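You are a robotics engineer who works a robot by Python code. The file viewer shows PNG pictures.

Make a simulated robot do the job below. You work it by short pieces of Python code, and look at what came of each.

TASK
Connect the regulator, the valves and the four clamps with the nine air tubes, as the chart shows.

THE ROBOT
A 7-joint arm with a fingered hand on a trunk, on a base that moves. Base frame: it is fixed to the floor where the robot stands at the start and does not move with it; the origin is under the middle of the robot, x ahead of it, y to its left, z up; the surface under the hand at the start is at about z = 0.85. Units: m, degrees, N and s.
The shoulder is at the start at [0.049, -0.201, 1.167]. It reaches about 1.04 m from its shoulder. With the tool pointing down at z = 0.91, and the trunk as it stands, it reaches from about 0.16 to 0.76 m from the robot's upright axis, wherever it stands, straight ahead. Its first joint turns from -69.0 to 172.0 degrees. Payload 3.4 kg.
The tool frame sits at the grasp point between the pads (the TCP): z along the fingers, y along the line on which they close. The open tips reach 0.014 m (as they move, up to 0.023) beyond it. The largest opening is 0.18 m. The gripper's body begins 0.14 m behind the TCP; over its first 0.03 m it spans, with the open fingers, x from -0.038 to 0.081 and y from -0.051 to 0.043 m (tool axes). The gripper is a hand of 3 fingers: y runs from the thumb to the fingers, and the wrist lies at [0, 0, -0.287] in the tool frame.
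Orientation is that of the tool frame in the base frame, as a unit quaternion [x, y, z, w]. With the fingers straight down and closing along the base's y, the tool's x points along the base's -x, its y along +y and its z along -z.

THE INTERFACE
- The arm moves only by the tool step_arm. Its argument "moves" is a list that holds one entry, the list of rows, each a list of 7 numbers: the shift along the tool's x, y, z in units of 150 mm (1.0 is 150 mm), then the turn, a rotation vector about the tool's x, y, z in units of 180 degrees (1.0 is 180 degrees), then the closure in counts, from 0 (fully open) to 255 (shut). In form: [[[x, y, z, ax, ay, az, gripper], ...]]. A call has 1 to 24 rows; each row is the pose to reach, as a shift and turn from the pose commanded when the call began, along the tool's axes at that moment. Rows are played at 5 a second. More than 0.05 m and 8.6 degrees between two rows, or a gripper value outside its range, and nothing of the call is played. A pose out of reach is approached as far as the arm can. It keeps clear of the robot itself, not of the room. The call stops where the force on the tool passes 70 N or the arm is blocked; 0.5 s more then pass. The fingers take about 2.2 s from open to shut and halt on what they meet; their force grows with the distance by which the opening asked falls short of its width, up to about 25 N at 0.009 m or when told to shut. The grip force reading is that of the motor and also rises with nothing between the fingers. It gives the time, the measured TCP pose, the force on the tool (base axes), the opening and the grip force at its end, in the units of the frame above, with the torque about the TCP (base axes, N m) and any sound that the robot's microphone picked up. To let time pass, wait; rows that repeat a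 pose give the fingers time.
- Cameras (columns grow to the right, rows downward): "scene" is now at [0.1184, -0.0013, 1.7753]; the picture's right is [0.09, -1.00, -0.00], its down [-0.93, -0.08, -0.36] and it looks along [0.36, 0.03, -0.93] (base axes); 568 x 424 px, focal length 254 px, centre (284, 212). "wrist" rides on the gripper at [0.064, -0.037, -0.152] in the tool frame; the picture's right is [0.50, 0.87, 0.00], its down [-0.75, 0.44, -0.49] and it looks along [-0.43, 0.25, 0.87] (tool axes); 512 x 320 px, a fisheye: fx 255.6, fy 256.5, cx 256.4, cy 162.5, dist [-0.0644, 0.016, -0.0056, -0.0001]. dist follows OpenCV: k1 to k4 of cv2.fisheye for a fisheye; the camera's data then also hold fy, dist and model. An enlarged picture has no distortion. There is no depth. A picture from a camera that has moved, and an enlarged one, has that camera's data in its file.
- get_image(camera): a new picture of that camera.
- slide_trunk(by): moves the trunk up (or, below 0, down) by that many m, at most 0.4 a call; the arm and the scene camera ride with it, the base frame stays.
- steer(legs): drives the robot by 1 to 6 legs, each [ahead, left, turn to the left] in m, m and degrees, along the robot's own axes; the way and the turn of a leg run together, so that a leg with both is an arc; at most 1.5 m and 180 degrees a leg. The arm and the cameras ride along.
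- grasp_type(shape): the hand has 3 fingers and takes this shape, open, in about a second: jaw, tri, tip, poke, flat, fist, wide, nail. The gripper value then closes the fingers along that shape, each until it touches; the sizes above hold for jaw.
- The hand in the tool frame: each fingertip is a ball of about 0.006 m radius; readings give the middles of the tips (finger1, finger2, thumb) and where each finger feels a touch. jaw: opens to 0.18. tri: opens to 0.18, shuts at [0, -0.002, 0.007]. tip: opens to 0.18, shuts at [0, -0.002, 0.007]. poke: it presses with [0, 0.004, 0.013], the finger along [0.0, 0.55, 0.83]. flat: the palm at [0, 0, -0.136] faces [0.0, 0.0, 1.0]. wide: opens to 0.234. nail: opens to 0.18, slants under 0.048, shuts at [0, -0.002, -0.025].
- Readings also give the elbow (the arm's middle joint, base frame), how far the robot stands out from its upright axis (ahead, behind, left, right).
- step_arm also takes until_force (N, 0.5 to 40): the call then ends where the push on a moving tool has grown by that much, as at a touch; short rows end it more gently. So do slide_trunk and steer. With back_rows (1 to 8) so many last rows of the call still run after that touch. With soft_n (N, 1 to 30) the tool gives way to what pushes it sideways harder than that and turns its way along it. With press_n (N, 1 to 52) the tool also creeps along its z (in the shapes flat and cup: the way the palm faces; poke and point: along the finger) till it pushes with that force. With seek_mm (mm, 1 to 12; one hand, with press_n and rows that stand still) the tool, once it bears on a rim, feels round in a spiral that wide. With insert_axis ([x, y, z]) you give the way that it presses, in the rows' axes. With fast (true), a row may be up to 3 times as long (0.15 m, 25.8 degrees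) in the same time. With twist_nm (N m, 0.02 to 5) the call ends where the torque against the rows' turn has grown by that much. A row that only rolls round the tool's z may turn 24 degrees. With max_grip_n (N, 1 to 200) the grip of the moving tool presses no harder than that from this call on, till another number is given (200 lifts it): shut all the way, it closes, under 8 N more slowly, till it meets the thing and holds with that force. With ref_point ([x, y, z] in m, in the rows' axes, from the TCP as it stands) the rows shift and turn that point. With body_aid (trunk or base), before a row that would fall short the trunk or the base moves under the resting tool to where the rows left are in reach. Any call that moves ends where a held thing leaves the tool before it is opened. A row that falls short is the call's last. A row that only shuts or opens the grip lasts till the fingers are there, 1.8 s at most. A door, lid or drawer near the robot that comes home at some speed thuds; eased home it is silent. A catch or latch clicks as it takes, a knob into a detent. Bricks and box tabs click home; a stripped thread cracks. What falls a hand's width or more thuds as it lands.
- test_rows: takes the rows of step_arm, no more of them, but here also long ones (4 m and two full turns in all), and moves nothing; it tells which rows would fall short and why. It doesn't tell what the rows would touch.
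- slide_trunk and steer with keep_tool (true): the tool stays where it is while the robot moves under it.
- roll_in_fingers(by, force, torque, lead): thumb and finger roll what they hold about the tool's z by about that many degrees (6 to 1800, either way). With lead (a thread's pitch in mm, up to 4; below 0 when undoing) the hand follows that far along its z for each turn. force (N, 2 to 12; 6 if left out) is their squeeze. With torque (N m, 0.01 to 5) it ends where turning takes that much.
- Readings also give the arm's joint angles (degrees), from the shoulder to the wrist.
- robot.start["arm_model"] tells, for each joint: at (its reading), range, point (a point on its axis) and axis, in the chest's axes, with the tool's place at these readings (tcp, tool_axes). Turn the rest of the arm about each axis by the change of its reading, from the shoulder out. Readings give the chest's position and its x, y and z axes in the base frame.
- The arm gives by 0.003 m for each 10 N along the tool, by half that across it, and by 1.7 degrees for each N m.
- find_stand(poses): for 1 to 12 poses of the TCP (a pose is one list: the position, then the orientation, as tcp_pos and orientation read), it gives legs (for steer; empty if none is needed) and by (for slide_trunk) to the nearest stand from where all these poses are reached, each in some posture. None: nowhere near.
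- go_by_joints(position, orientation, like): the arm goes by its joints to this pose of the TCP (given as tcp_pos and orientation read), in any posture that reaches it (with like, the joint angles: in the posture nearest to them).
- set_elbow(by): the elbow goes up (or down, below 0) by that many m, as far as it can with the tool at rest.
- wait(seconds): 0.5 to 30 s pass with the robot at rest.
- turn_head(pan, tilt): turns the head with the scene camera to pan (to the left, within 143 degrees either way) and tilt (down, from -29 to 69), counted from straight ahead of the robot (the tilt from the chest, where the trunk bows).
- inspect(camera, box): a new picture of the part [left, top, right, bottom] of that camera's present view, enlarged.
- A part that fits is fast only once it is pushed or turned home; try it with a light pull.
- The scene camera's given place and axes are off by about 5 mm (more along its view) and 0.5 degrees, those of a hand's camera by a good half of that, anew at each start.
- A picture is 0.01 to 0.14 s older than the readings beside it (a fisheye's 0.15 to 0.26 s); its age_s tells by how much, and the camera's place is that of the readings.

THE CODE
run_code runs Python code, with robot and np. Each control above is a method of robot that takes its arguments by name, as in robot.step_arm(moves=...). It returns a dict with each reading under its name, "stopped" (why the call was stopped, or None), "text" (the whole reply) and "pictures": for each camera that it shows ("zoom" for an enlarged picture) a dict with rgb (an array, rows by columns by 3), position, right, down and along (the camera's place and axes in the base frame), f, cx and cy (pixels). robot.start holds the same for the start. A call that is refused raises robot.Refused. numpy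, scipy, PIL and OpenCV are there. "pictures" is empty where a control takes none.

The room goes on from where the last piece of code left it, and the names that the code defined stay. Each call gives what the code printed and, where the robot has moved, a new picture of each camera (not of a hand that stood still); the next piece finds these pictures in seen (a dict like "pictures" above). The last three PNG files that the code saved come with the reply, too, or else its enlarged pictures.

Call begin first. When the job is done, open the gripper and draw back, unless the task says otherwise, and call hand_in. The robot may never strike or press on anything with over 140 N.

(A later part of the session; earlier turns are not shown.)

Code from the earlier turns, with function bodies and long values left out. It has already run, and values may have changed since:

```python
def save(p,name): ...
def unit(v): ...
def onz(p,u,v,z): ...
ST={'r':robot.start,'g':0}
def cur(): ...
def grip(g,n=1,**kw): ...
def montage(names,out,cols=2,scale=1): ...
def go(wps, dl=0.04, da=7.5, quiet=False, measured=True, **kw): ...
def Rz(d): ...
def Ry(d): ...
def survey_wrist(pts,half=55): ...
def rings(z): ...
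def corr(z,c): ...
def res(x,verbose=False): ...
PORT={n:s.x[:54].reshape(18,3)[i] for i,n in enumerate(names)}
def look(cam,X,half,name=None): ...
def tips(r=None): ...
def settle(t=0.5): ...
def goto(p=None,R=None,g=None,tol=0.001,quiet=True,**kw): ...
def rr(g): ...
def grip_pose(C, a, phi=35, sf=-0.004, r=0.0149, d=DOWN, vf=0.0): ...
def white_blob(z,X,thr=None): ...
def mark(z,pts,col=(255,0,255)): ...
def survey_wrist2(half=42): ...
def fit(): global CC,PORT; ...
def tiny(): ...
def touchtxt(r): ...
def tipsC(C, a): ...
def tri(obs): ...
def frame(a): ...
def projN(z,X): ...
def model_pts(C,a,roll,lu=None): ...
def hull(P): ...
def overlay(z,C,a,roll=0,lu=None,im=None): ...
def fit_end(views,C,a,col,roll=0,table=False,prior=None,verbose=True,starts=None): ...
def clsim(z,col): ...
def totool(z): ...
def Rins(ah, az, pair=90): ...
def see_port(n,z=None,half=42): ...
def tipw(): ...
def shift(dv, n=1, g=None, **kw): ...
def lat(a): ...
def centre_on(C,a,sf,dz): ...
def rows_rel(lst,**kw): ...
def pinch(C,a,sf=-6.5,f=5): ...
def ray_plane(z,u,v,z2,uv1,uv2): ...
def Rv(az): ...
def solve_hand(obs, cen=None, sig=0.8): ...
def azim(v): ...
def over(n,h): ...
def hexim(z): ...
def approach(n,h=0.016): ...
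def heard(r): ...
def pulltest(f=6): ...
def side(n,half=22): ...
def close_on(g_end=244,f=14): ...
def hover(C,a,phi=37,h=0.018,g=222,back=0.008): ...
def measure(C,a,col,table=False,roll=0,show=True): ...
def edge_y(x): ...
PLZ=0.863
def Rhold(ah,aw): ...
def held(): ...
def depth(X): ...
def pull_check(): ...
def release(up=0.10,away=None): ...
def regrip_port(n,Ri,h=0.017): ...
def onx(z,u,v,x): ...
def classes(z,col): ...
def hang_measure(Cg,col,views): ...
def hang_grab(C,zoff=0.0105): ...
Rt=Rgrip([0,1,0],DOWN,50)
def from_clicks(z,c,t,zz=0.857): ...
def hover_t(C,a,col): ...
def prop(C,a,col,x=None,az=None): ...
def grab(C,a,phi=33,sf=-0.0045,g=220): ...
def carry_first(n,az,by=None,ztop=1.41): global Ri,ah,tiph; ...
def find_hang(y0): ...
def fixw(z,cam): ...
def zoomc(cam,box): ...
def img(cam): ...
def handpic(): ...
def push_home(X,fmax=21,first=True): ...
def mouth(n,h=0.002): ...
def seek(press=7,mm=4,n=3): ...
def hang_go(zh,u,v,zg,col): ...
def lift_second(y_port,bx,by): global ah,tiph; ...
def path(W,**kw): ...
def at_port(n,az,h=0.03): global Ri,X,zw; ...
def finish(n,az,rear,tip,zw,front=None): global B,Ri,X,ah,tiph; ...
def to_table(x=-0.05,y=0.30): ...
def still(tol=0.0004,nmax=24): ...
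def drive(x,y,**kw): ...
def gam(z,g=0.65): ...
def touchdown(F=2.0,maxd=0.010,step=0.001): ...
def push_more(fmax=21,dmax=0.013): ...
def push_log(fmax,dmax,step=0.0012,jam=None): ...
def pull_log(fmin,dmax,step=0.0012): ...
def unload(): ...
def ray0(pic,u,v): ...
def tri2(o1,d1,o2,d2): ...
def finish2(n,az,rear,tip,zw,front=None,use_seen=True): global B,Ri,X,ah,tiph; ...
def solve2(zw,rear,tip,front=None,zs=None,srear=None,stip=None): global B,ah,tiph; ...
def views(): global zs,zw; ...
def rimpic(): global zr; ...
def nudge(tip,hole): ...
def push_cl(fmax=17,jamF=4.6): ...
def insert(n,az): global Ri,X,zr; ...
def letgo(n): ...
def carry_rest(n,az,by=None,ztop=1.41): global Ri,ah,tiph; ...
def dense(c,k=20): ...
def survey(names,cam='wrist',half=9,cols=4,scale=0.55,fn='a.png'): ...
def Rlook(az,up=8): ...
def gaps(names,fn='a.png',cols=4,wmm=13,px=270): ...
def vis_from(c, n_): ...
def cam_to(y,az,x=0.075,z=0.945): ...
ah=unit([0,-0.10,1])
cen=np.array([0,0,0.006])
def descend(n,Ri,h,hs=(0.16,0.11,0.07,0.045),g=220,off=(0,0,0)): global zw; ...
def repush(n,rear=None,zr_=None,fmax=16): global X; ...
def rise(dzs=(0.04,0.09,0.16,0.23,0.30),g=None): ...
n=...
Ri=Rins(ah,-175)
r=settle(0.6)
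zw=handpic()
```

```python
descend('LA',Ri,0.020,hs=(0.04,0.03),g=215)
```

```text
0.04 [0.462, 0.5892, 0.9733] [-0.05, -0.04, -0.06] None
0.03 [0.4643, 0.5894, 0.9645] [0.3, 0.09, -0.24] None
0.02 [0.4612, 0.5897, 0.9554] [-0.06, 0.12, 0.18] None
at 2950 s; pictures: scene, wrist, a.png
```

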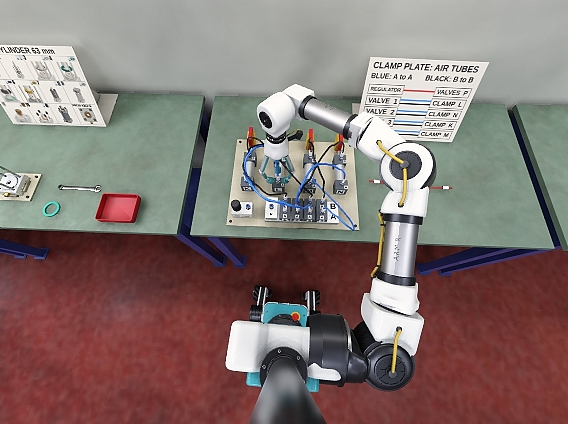

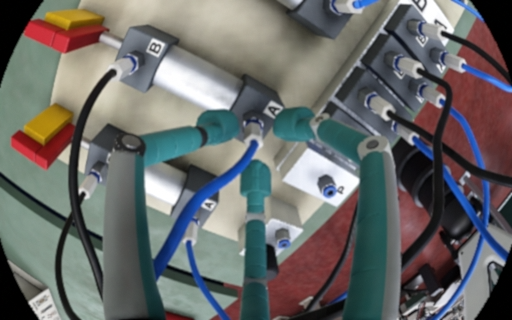

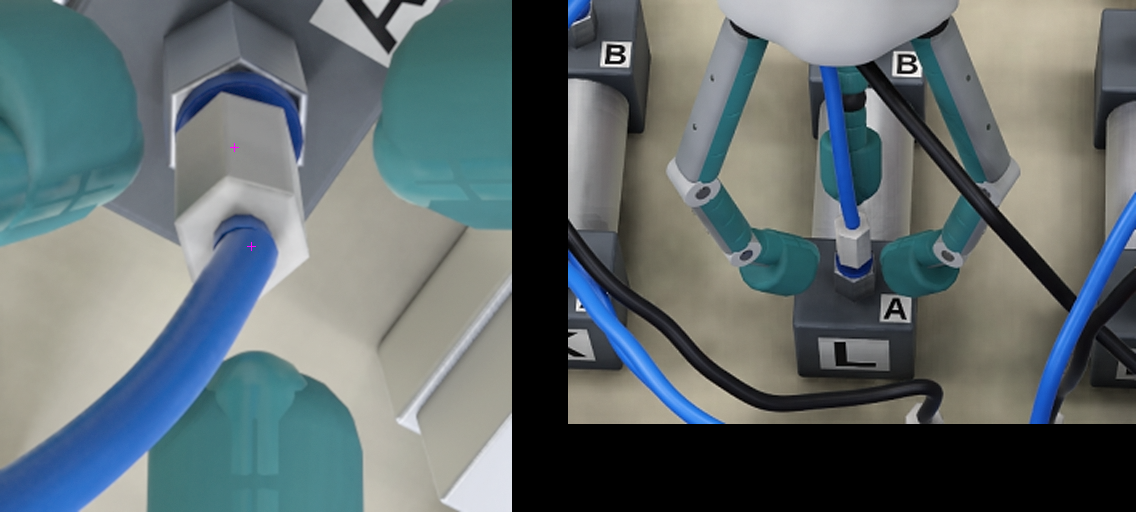

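```python
shift([0,0,-0.0015],1); settle(0.6); 
repush('LA',(244,246))
```

```text
centre [ 3. -1.  0.]
grip 0.0145 10.7 [[0.0078, 0.0051, 0.0063], [-0.0083, 0.0064, 0.0058], [-0.0002, -0.0098, 0.0067]] [-0.74, -0.16, -0.14]
0.4:1.4 2.3:4.1 2.6:5.9 2.3:9.1 3.8:10.6 4.3:13.2 3.5:15.8 4.6:17.8 [-1.26, -0.92, 17.8] [[0.008, 0.0052, 0.0053], [-0.0096, 0.0043, 0.0058], [0.0, -0.0085, 0.0043]]
unloaded [-0.9, -0.2, 3.8]
at 2971 s; pictures: scene, wrist, a.png
```

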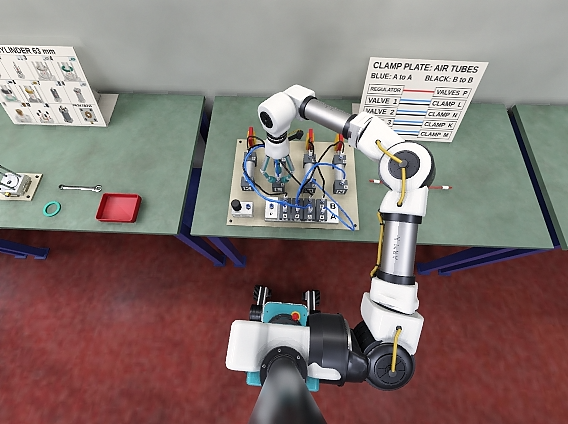

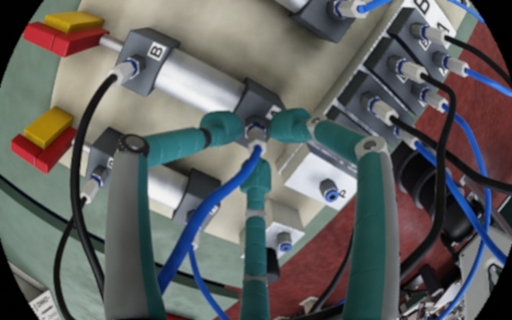

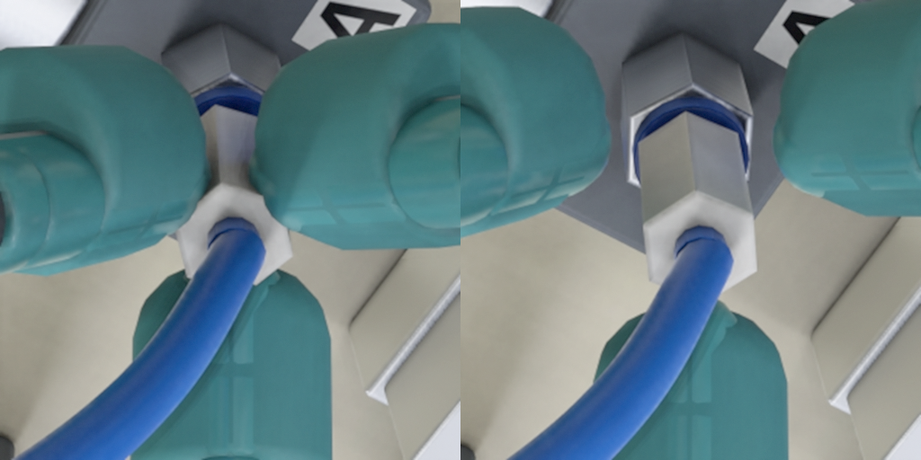

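```python
p,R=cur(); r=go([(p+[0,0,0.03],R,200),(p+[0.003,-0.003,0.06],Rins(ah,-158),185)],dl=0.01,until_force=4)
if rise(dzs=(0.04,0.08,0.12,0.17,0.22),g=185):
    z0=look('scene',[.46,.58,1.03],48)
    drive(-0.04,0.53)
    n='LB'; Ri=Rins(ah,-110); print(path([(PORT[n]+[0,0,0.26]-Ri@cen,Ri)])); still()
    mk=[PORT[n]+[0,0,h] for h in (0.025,0.07,0.12,0.17)]
    zc=look('wrist',PORT[n]+[0,0,0.08],80); montage([mark(zc,mk),mark(look('scene',[.52,.60,1.03],48),mk)],'a.png'); save(z0,'b.png')
```

```text
t=2973.6 p=[0.4674, 0.5857, 1.0111] F=[-0.4, -0.1, -0.3] T=[0.0, 0.02, -0.02] w=0.0485 ff=0.1 q=[122.3, 6.9, -117.3, 65.5, -53.1, 87.0, 27.2] stop=None
risen [0.4663, 0.5855, 1.2323] [0.01, 0.3, -0.12]
base [-0.0407, 0.5278, -0.3] [0.5351, 0.5895, 1.2322] None
True
at 2996 s; pictures: scene, wrist, a.png, b.png
```

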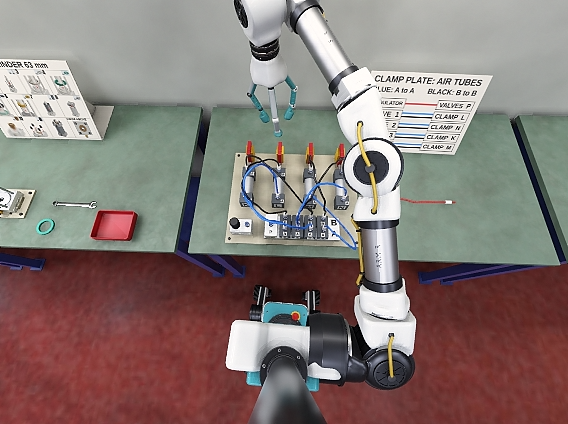

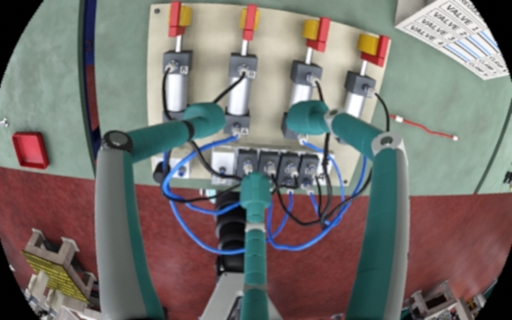

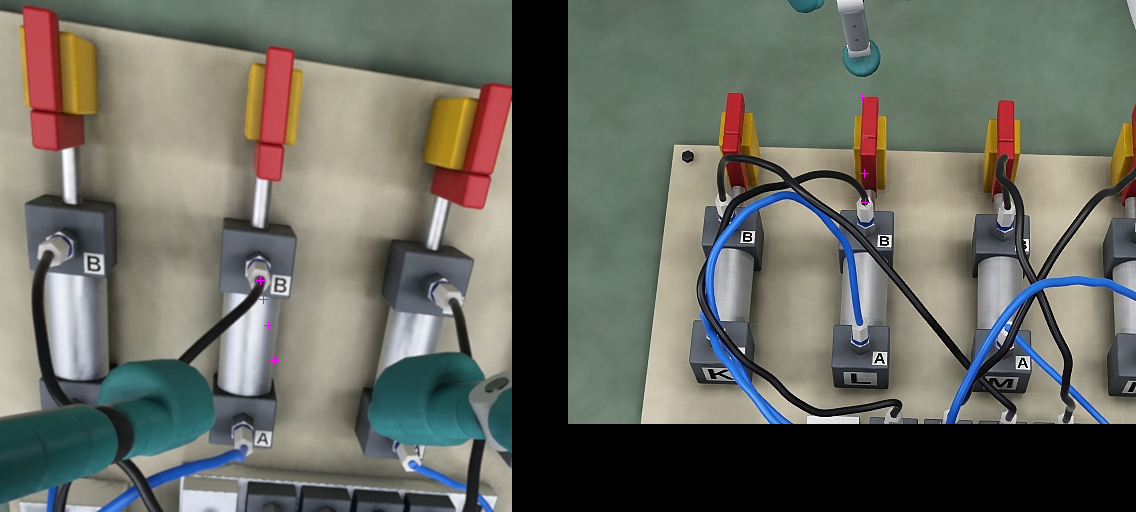

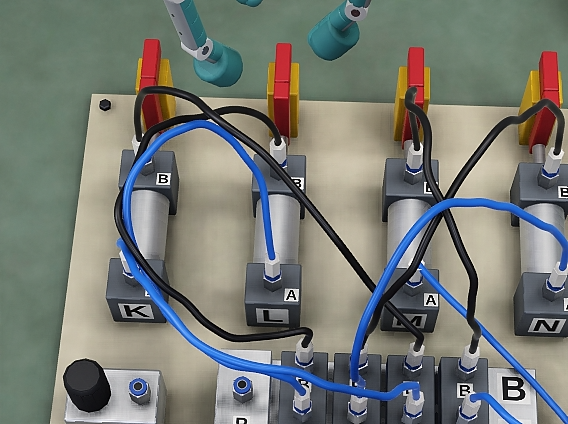

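```python
Ri=Rins(ah,-118); descend('LB',Ri,0.0185,hs=(0.17,0.12,0.08,0.05,0.032),g=208)
```

```text
0.17 [0.576, 0.5934, 1.1034] [-0.44, -0.24, -0.17] None
0.12 [0.5732, 0.5964, 1.0551] [0.05, 0.29, 0.13] None
0.08 [0.5754, 0.5935, 1.0145] [0.12, -0.36, 0.21] None
0.05 [0.5745, 0.5935, 0.9852] [0.47, -0.2, 0.21] None
0.032 [0.5749, 0.5988, 0.9658] [0.02, -0.2, -0.07] None
0.0185 [0.5729, 0.594, 0.9523] [0.28, 0.25, 0.33] None
at 3013 s; pictures: scene, wrist, a.png
```

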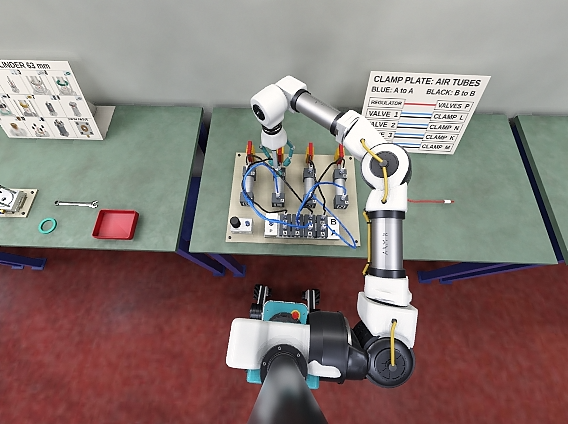

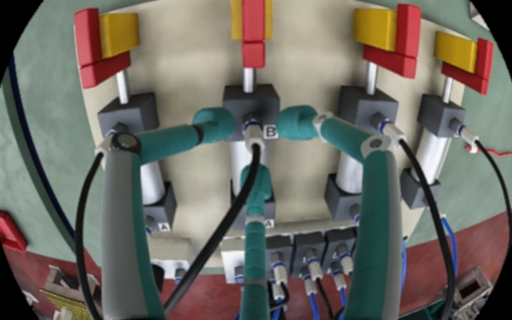

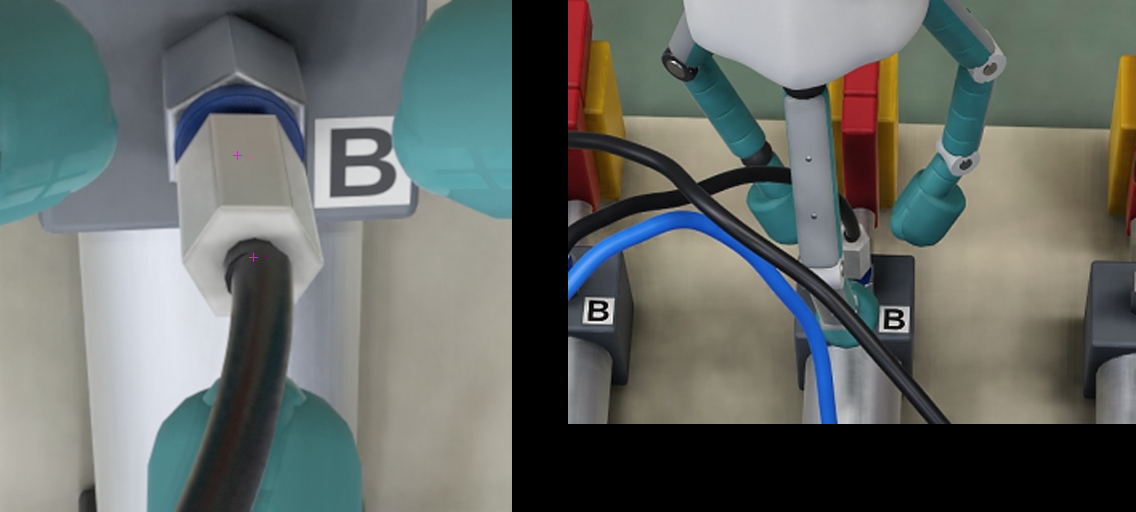

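```python
repush('LB',(253,262))
print(rise(dzs=(0.04,0.09,0.16,0.24),g=205))
```

```text
centre [0.7 1.  0. ]
grip 0.0127 11.5 [[0.0077, 0.005, 0.0061], [-0.0102, 0.0057, 0.0066], [-0.0011, -0.01, 0.0053]] [-0.2, 0.1, -0.32]
-0.3:2.2 1.0:3.6 1.4:4.7 2.7:5.4 2.8:8.2 3.2:11.1 3.6:12.9 3.9:15.4 4.3:16.9 [0.23, -1.78, 16.95] [[0.0064, 0.0045, 0.0047], [-0.0101, 0.0039, 0.0063], [0.0003, -0.0102, 0.006]]
unloaded [-0.1, -0.5, 2.7]
risen [0.5748, 0.5937, 1.1881] [0.36, 0.04, 0.19]
True
at 3050 s; pictures: scene, wrist, a.png
```

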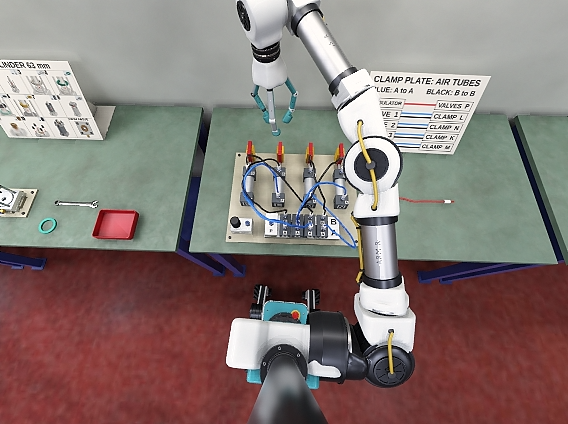

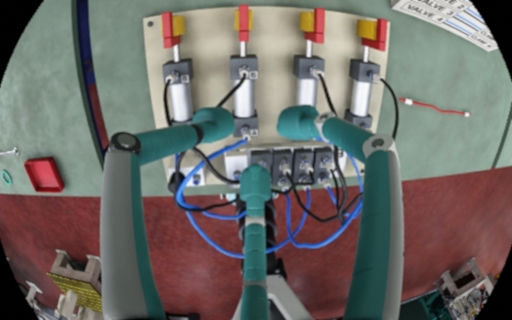

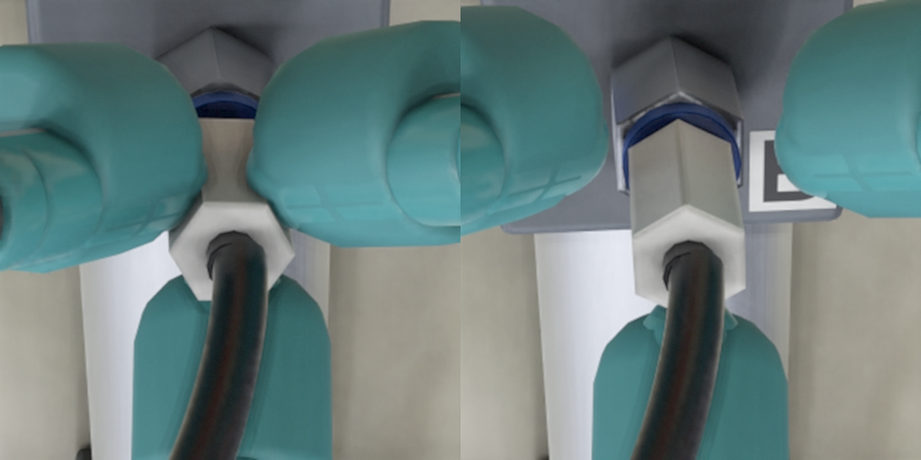

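```python
r=go([(np.array([.55,.55,1.24]),Rv(-110),222),(np.array([.48,.42,1.32]),Rt,222),(np.array([.46,.30,1.32]),Rt,222)],dl=0.025,until_force=6); still()
zA=look('scene',[.39,.63,1.0],42)
drive(-0.32,0.50)
zB=look('scene',[.39,.63,1.0],33)
montage([zA['rgb'],zB['rgb']],'a.png')
```

```text
t=3065.4 p=[0.46, 0.3034, 1.3232] F=[0.4, -0.5, 0.2] T=[0.03, 0.0, 0.01] w=0.0236 ff=0.1 q=[128.9, 55.9, -88.7, 70.9, -41.6, 105.1, -55.5] stop=None
base [-0.3188, 0.5026, 0.2] [0.1842, 0.2765, 1.3235] None
at 3072 s; pictures: scene, wrist, a.png
```

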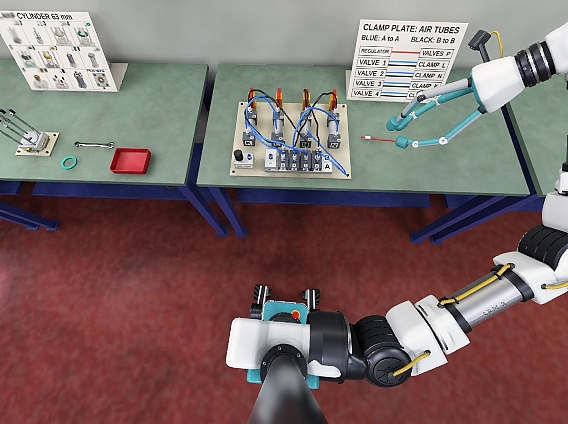

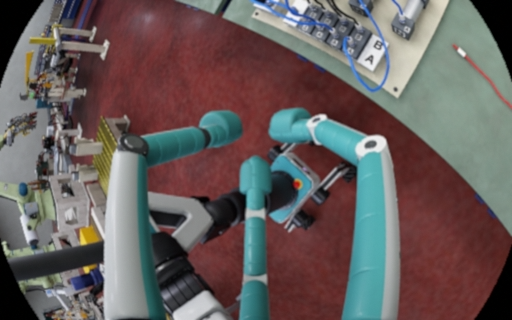

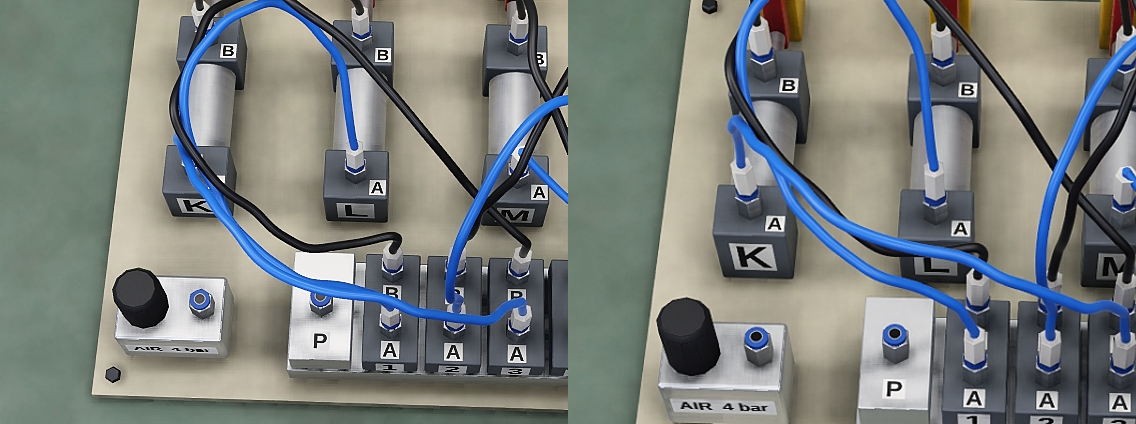

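```python
def course(cA,cB):
    dA=dense(np.array(cA,float),8); out=[]
    for q in np.array(cB,float)-[568,0]:
        best=None
        for w in dA:
            P_,e=tri([(zB,*q),(zA,*w)])
            if 0.94<P_[2]<1.2 and (best is None or max(e)<best[1]): best=(P_,max(e))
        if best: out.append(best[0]); print(best[0].round(3),round(best[1],1),end=' | ')
    print('\n'); return np.array(out)
t1B=course([(397,245),(396,237),(370,240),(320,247),(295,241),(270,224),(235,200),(205,170),(180,140),(173,105),(185,65),(210,25)],[(978,247),(940,250),(890,251),(865,238),(830,205),(790,170),(755,130),(732,90),(733,60)])
t1A=course([(390,305),(380,296),(350,290),(320,288),(280,278),(250,255),(220,220),(200,180),(185,130),(185,80),(205,40),(240,12),(275,3)],[(965,312),(940,293),(890,277),(850,250),(815,222),(790,195),(770,150),(745,100),(738,55),(752,10)])
t3A=course([(520,305),(500,313),(480,320),(440,316),(400,303),(360,290),(320,286),(280,275),(250,250),(220,215),(195,175),(180,140)],[(1090,308),(1050,295),(1000,272),(960,252),(900,240),(850,222),(810,195),(770,155),(738,120)])
print('knob top',tri([(zA,137,290),(zB,686-568,318)]), 'edge',onz(zA,150,413,0.851),onz(zA,300,418,0.851))
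```

```text
[0.384 0.554 0.984] 0.6 | [0.378 0.577 0.987] 0.5 | [0.369 0.604 0.996] 0.6 | [0.366 0.618 1.009] 0.0 | [0.37  0.637 1.032] 0.1 | [0.381 0.659 1.046] 0.0 | [0.396 0.679 1.059] 0.0 | [0.483 0.714 0.989] 0.0 | [0.395 0.683 1.112] 0.1 | 

[0.341 0.559 0.98 ] 0.1 | [0.336 0.572 1.004] 0.2 | [0.331 0.6   1.024] 0.2 | [0.324 0.619 1.055] 0.2 | [0.333 0.637 1.065] 0.4 | [0.35  0.653 1.064] 0.2 | [0.354 0.661 1.094] 0.3 | [0.399 0.682 1.078] 0.1 | [0.445 0.694 1.06 ] 0.8 | [0.445 0.682 1.096] 0.0 | 

[0.323 0.487 1.019] 0.5 | [0.31  0.509 1.047] 0.6 | [0.308 0.537 1.067] 0.3 | [0.308 0.557 1.082] 0.3 | [0.311 0.589 1.085] 0.5 | [0.311 0.614 1.096] 0.1 | [0.331 0.638 1.089] 0.2 | [0.361 0.663 1.081] 0.1 | [0.406 0.69  1.054] 0.3 | 

knob top (array([0.3449, 0.7291, 0.9485]), array([0.5, 0.5])) edge [0.2821 0.7287 0.851 ] [0.2871 0.6172 0.851 ]
at 3072 s; pictures: none, as the robot has not moved
```

```python
drive(-0.05,0.27); r=go([([.42,.12,1.15],Rt,222)],dl=0.03,quiet=True); still()
zt_=look('scene',[.50,.12,.86],45); save(zt_,'b.png')
```

```text
base [-0.0474, 0.2675, -0.3] [0.4506, 0.043, 1.3236] None
at 3082 s; pictures: scene, wrist, b.png
```

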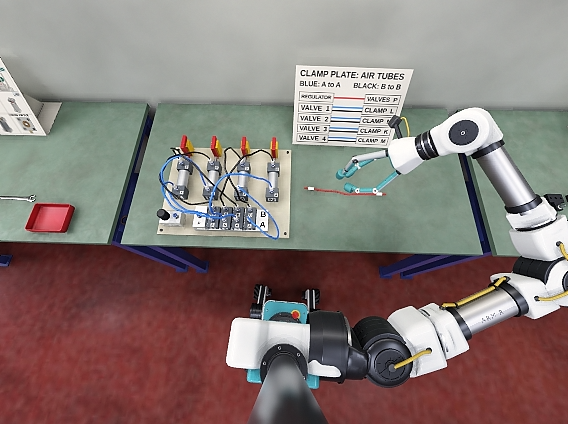

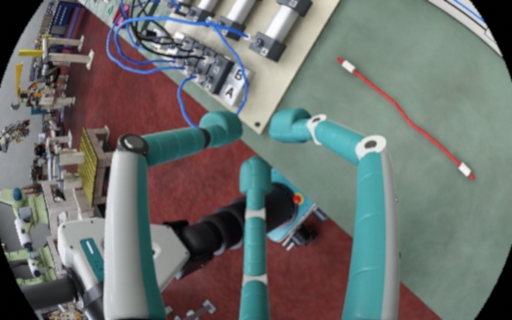

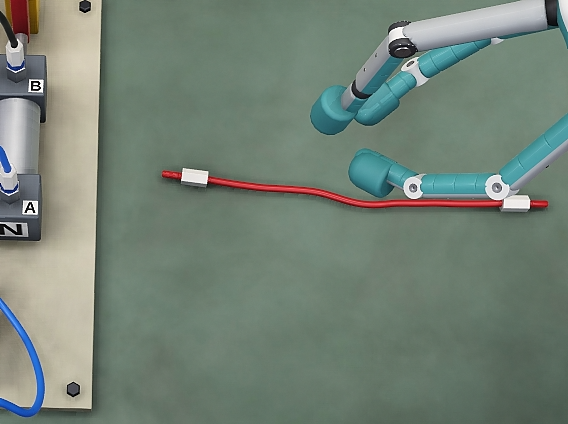

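```python
C,a=from_clicks(zt_,(195,178),(163,174)); print(C,a,onz(zt_,548,204,0.854))
C,a=hover_t(C,a,'red')
```

```text
[0.5257 0.1975 0.857 ] [0.0633 0.998  0.    ] [ 0.5252 -0.1049  0.854 ]
fit [0.5259 0.1978 0.857 ] [0.0529 0.9986 0.    ] roll 0 score 301.9
tips [[-12.9, -14.6, 15.6], [-12.7, 15.8, 16.1], [3.5, -0.8, 37.2]]
at 3088 s; pictures: scene, wrist, a.png
```

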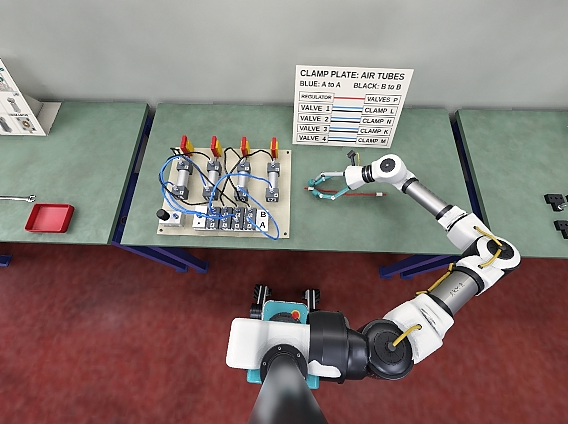

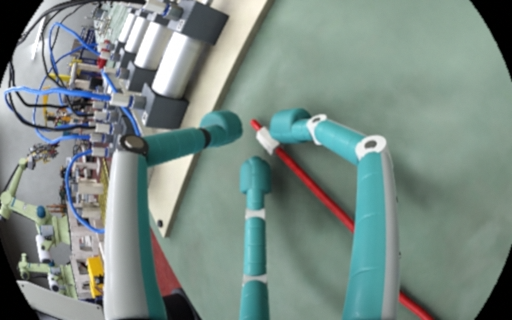

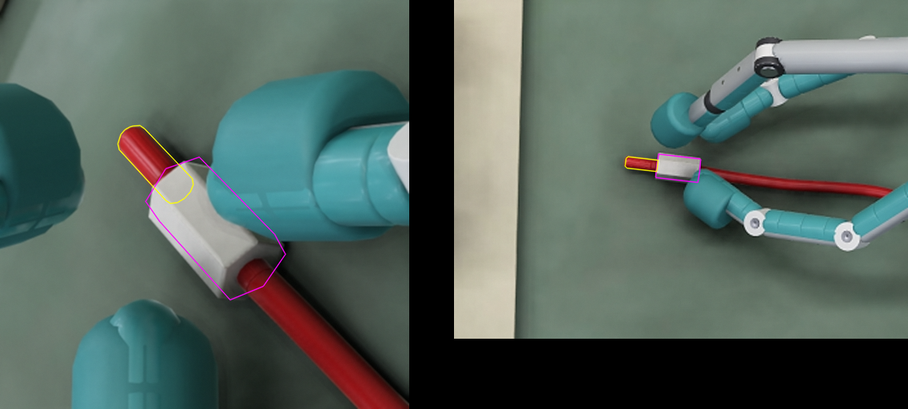

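```python
C,a=prop(C,a,'red',x=0.527,az=88); print(C,a)
```

```text
above [[-7.1, -16.3, 4.2], [-6.9, 14.1, 4.7], [9.3, -2.5, 25.8]]
down [[-6.1, -17.4, -0.1], [-6.1, 13.1, -0.2], [9.6, -2.7, 20.0]] [0.4, 0.7, 3.3] True
shut [[-3.2, -11.6, -0.4], [-2.3, 10.2, -0.4], [4.1, -0.9, 9.3]] 0.0108 [-0.2, -0.6, 5.5] ['touch: [[0.0079, 0.0053, 0.007], [-0.0076, 0.0053, 0.0069], [0.0004, -0.005, 0.0082]]']
carried 0.0094 stopped in row 4: the held thing left the tool; the commanded pose is now the measured one [0.9, 0.2, -1.2]
fit [0.3233 0.4658 0.7468] [ 0.2811  0.189  -0.9409] roll -18.6 score -0.0
tips [[-110.0, -348.8, 73.2], [-119.7, -328.4, 48.4], [-131.5, -323.6, 79.0]]
[0.3233 0.4658 0.7468] [ 0.2811  0.189  -0.9409]
at 3097 s; pictures: scene, wrist, a.png
```

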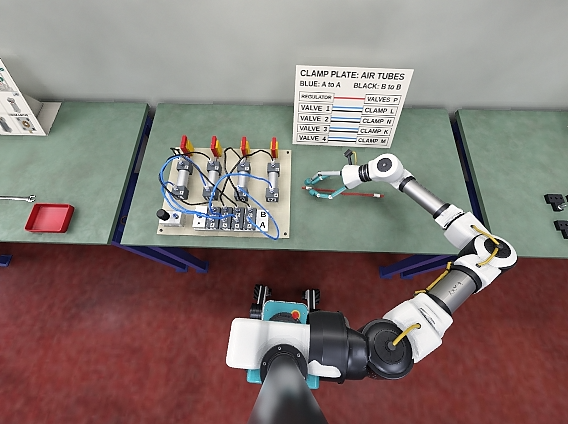

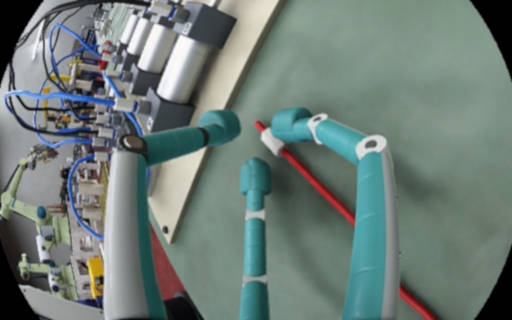

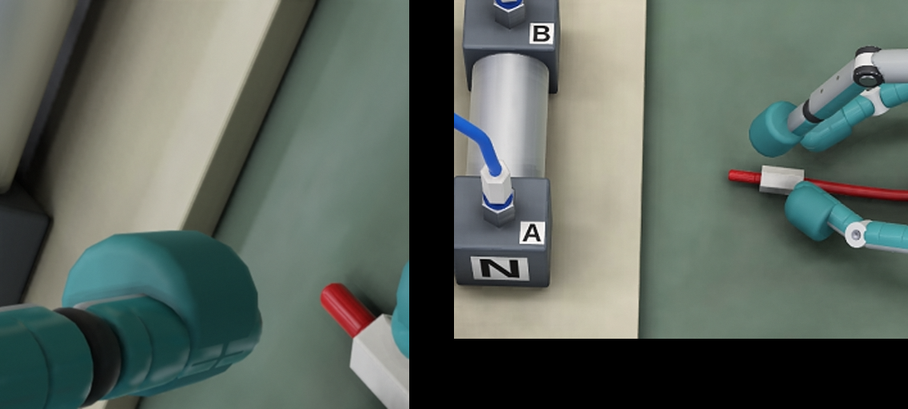

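```python
zq=look('scene',[.526,.20,.857],22)
b=white_blob(zq,np.array([.526,.20,.857]),90); print(b[0] if b else None)
C=onz(zq,*b[0],0.857); a=unit([0.09,1,0]); print(C)
C,a=hover_t(C,a,'red')
```

```text
[264.331  202.6675]
[0.529  0.2087 0.857 ]
fit [0.5268 0.2079 0.857 ] [0.0494 0.9988 0.    ] roll 0 score 307.0
tips [[-13.5, -18.1, 16.0], [-13.0, 12.8, 15.8], [4.4, -2.2, 36.7]]
at 3103 s; pictures: scene, wrist, a.png
```

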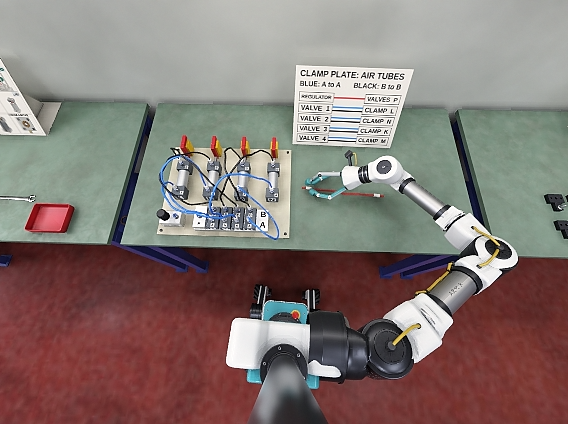

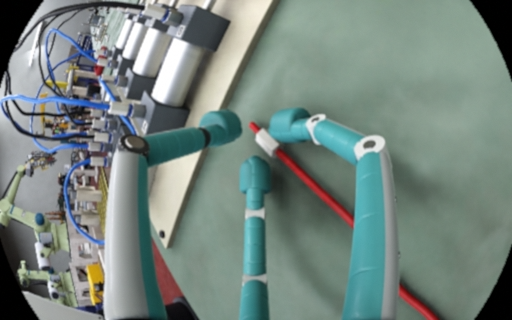

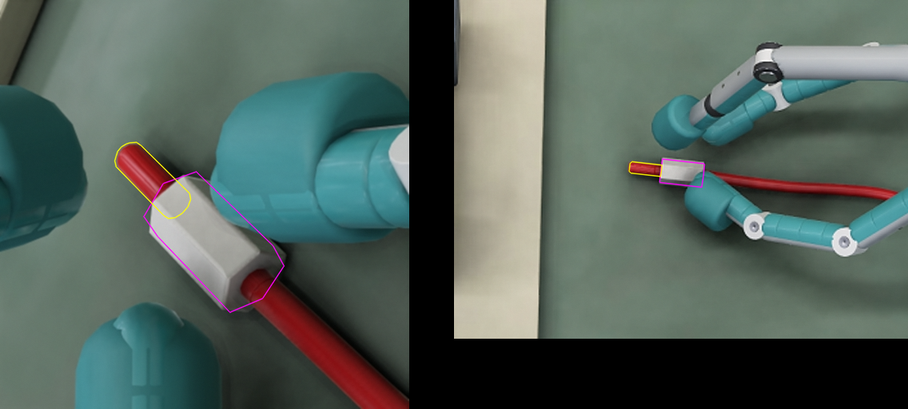

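```python
def prop2(C,a,col,x,az,f=4,sf=-6.0):
    r=pinch(C,a,sf=sf,f=f)
    p,R=cur(); T=C+a*0.0277; th=R.T@(T-p)
    an=np.array([np.cos(np.radians(az)),np.sin(np.radians(az)),0]); Rn=Rz(azim(an)-azim(a))@R
    Tt=np.array([x,edge_y(x)+0.008,T[2]]); pp=Tt-Rn@th
    r=go([(p+[0,0,0.006],R),(p+(pp-p)*0.5+[0,0,0.010],R),(p+(pp-p)*0.6+[0,0,0.020],Rn),(pp+[0,0,0.020],Rn),(pp+[0,0,0.012],Rn)],dl=0.02,quiet=True); print('carried',r['gripper_width'],r['stopped'],r['force'])
    st=r['stopped']; r=grip(220,2); r=shift([0,-0.004,0.012],2); settle(0.8)
    if st: save(look('scene',[x,.23,.857],25),'a.png'); return None,None
    aw=unit(an+[0,0,0.1]); Tt[2]=PLZ+0.003
    return measure(Tt-aw*0.0277,aw,col)
C,a=prop2(C,a,'red',0.527,88); print(C,a)
```

```text
above [[-4.0, -13.6, 5.1], [-3.5, 17.3, 4.9], [13.9, 2.3, 25.8]]
down [[-5.5, -13.9, -0.2], [-4.5, 15.7, 0.1], [12.3, 0.8, 19.9]] [-0.1, 0.6, 3.0] True
shut [[-2.1, -11.7, -0.3], [-1.1, 11.2, 0.2], [5.3, 0.4, 9.3]] 0.0101 [0.0, -0.6, 5.6] ['touch: [[0.0082, 0.0051, 0.0071], [-0.0082, 0.0043, 0.0072], [0.0, -0.0049, 0.0092]]']
carried 0.0075 stopped in row 5: the held thing left the tool; the commanded pose is now the measured one [0.2, 0.4, 0.0]
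None None
at 3113 s; pictures: scene, wrist, a.png
```

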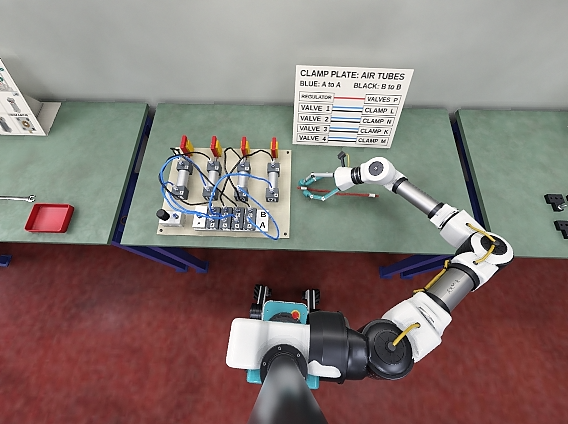

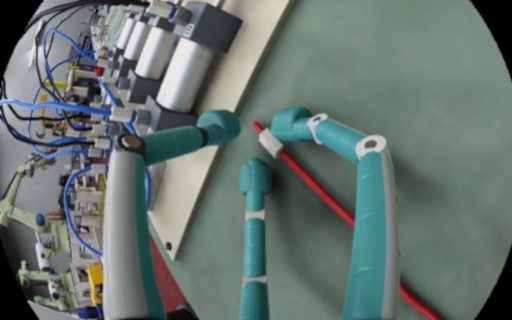

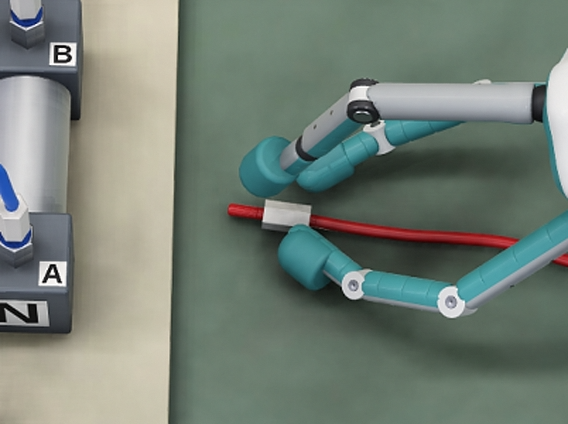

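```python
zq=look('scene',[.526,.228,.857],22)
b=white_blob(zq,np.array([.526,.228,.857]),90); C=onz(zq,*b[0],0.857); a=unit([0.05,1,0]); print(C)
C,a=hover_t(C,a,'red')
t=np.array(tipsC(C,a)); h=(t[0,2]+t[1,2])/2e3
r=centre_on(C,a,-4.0,-(h-0.005))
r=shift([0,0,-0.009],9,until_force=3); print('down',tipsC(C,a),r['force'])
g=ST['g']
r=rows_rel([([0,0,-0.001],g),([0,0,-0.002],230),([0,0,-0.003],235),([0,0,-0.004],239),([0,0,-0.004],239),([0,0,-0.004],239)],max_grip_n=5); print('shut',tipsC(C,a),r['gripper_width'],r['finger_force'],r['force'],touchtxt(r))
z1=look('wrist',cur()[0],36)
r=shift([0,0.002,0.012],4); r=settle(0.5); print(r['gripper_width'],r['finger_force'],r['fingertips'],touchtxt(r),r['stopped'])
z2=look('wrist',cur()[0],36); montage([z1['rgb'],z2['rgb']],'a.png',scale=0.8)
```

```text
[0.5269 0.2279 0.857 ]
fit [0.5247 0.2273 0.857 ] [0.0753 0.9972 0.    ] roll 0 score 261.0
tips [[-10.5, -18.1, 18.2], [-11.8, 12.4, 17.9], [6.1, -1.8, 38.7]]
down [[-4.9, -15.6, 0.1], [-5.4, 14.2, 1.1], [11.5, 0.3, 20.5]] [-0.2, 0.5, 3.0]
shut [[-3.7, -12.1, 0.1], [-4.1, 11.5, -0.6], [3.3, 0.2, 10.6]] 0.0167 5.0 [0.3, -0.3, 1.2] ['touch: [[0.0068, 0.0049, 0.0068], [-0.0066, 0.0046, 0.0075], [0.0001, -0.0039, 0.0083]]']
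0.0167 4.9 [[0.0119, 0.0037, 0.0059], [-0.0117, 0.0041, 0.0064], [-0.0001, -0.0091, 0.0051]] ['touch: [[0.0074, 0.0051, 0.0071], [-0.0068, 0.0053, 0.0066], -]'] None
at 3125 s; pictures: scene, wrist, a.png
```

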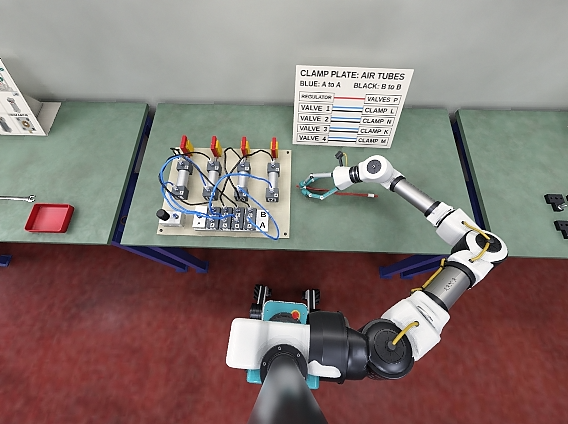

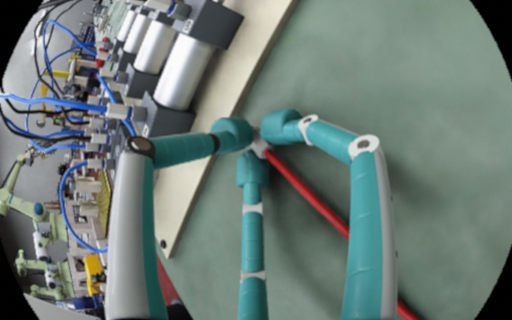

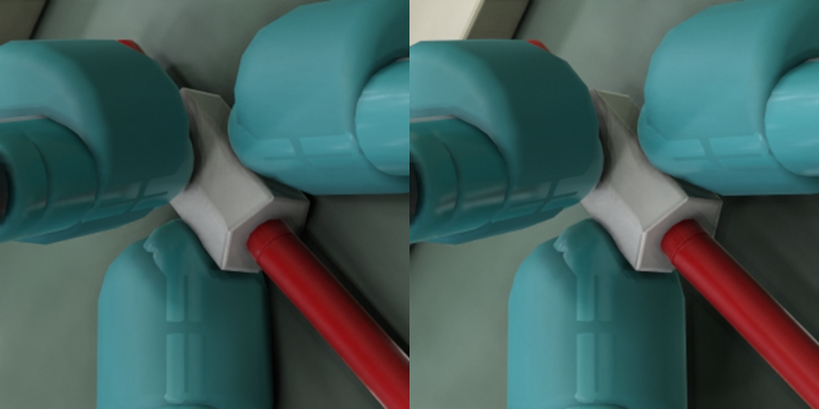

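```python
p,R=cur(); dy=edge_y(0.527)+0.008-(C[1]+0.002+0.0277); print(dy)
r=go([(p+[0,0.003,0.008],R),(p+[0,dy,0.009],R),(p+[0,dy,0.0],R)],dl=0.012,quiet=True); print(r['gripper_width'],r['stopped'],r['force'])
r=grip(220,2); r=shift([0,-0.004,0.012],2); settle(0.8)
aw=unit([0.06,1,0.1]); Tt=np.array([C[0]+0.002,edge_y(0.527)+0.008,PLZ+0.003])
C,a=measure(Tt-aw*0.0277,aw,'red')
```

```text
0.032669786592503525
0.0101 stopped in row 5: the held thing left the tool; the commanded pose is now the measured one [-0.9, -0.4, 0.5]
fit [0.527  0.2637 0.8626] [0.0708 0.9941 0.082 ] roll 20.5 score 341.8
tips [[-9.3, -15.8, 16.4], [-10.3, 17.4, 16.5], [9.4, 0.9, 36.7]]
at 3130 s; pictures: scene, wrist, a.png
```

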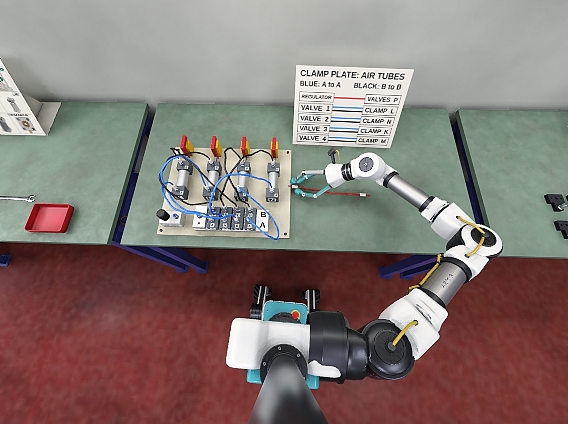

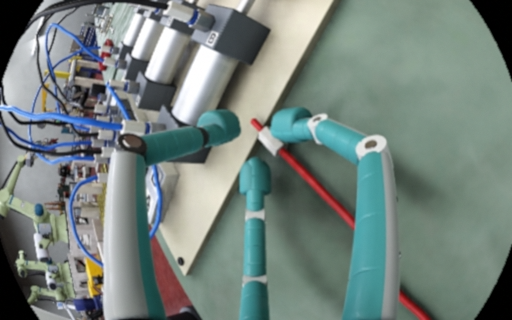

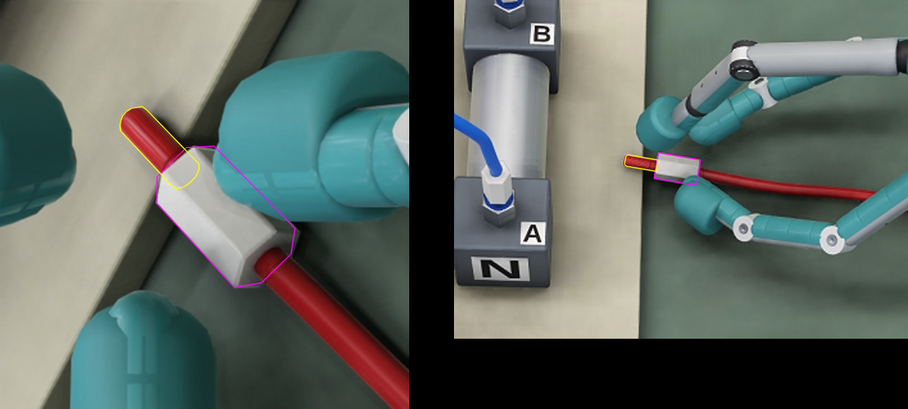

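```python
print(grab(C,a))
```

```text
at [[-7.0, -16.7, -6.1], [-7.3, 15.6, -6.2], [8.1, -0.5, 17.3]] [-0.2, -0.1, 2.3] True
236 0.0159 5.3 [[0.0108, 0.0064, 0.0059], [-0.0083, 0.0048, 0.0055], [0.0002, -0.0117, 0.0061]] [0.3, 0.0, 0.8]
241 0.0164 6.1 [[0.0108, 0.0064, 0.0059], [-0.0083, 0.0048, 0.0055], [-0.0006, -0.0114, 0.0059]] [0.0, -0.7, -0.3]
held 0.0153 14.3 [[0.0092, 0.0059, 0.0059], [-0.0079, 0.0059, 0.006], [0.0004, -0.0092, 0.0043]] ['touch: [[0.0061, 0.0044, 0.0049], [-0.0049, 0.004, 0.0047], [0.0005, -0.0062, 0.0059]]']
True
at 3141 s; pictures: scene, wrist, a.png
```

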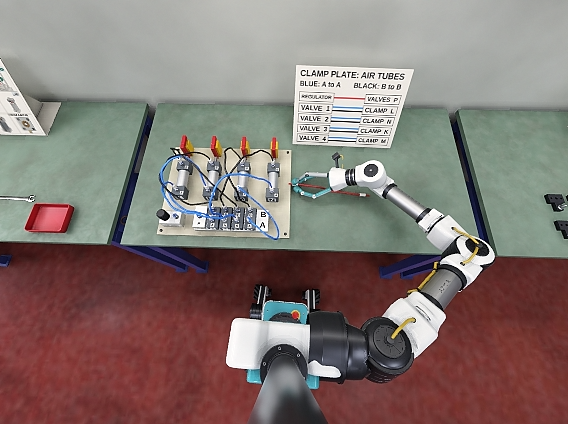

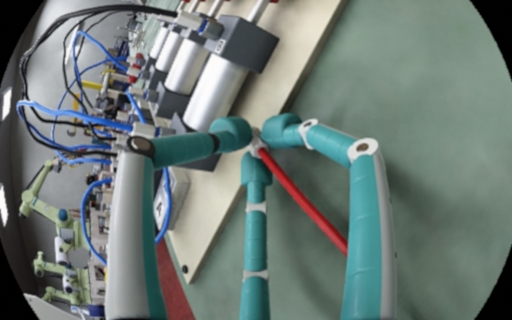

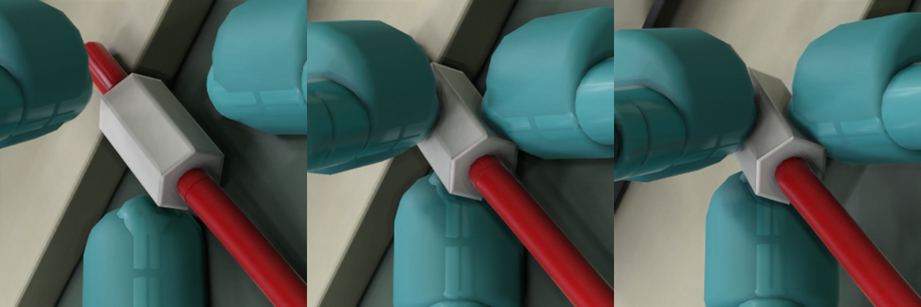

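```python
n='P';az=165
ok=carry_first(n,az,by=0.54,ztop=1.30); print(ok)
if ok:
    still()
    print(path([(np.array([.24,.68,1.03]),Ri),(np.array([.255,.69,0.998]),Ri)],until_force=5)); still()
    save(look('scene',[.33,.63,0.98],45),'b.png')
```

```text
base [-0.2225, 0.5432, -0.2] [0.2756, 0.4568, 1.3006] None
[0.2392, 0.6049, 1.0681] True [[0.0082, 0.005, 0.0054], [-0.0082, 0.0049, 0.0056], [-0.0004, -0.0088, 0.0045]]
True
True
at 3173 s; pictures: scene, wrist, b.png
```

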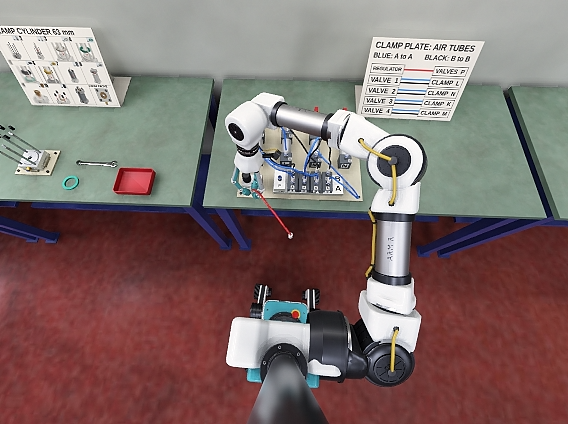

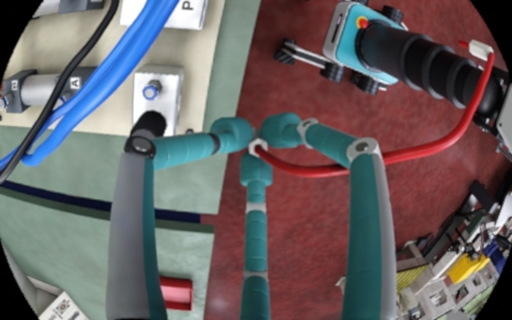

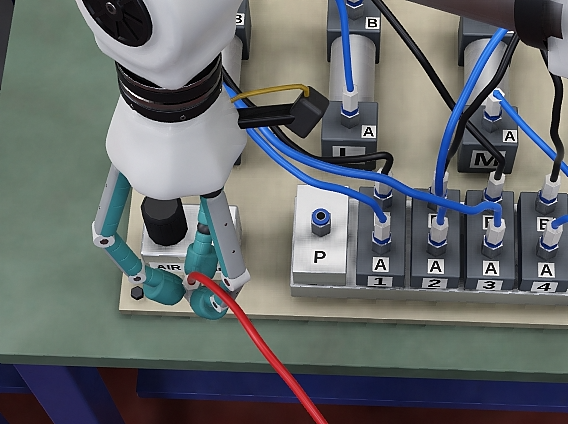

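```python
for q in ([.30,.672,0.998],[.33,.648,0.996],[.35,.622,0.996]):
    r=go([(np.array(q),Ri)],dl=0.008,until_force=4,quiet=True); st=r['stopped']; r=settle(0.5); print(r['tcp_pos'],r['mean force'],st,held())
    if st or np.linalg.norm(r['mean force'])>3.5: break
else:
    X,za=approach(n,0.03)
views(); save(look('scene',[.36,.60,1.0],40),'b.png')
```

```text
[0.2999, 0.6734, 0.9993] [0.15, 0.39, -0.52] None True
[0.3309, 0.6478, 0.9942] [-0.43, 1.08, 0.56] None True
[0.349, 0.6235, 0.997] [-0.07, 1.8, 1.09] None True
port seen None survey [0.3581 0.6042 0.9261] tip [0.3591 0.6058 0.956 ] [-0.17, 1.8, 1.19]
True [[0.0082, 0.005, 0.0054], [-0.0082, 0.0049, 0.0056], [-0.0004, -0.0088, 0.0045]]
at 3184 s; pictures: scene, wrist, a.png, b.png
```

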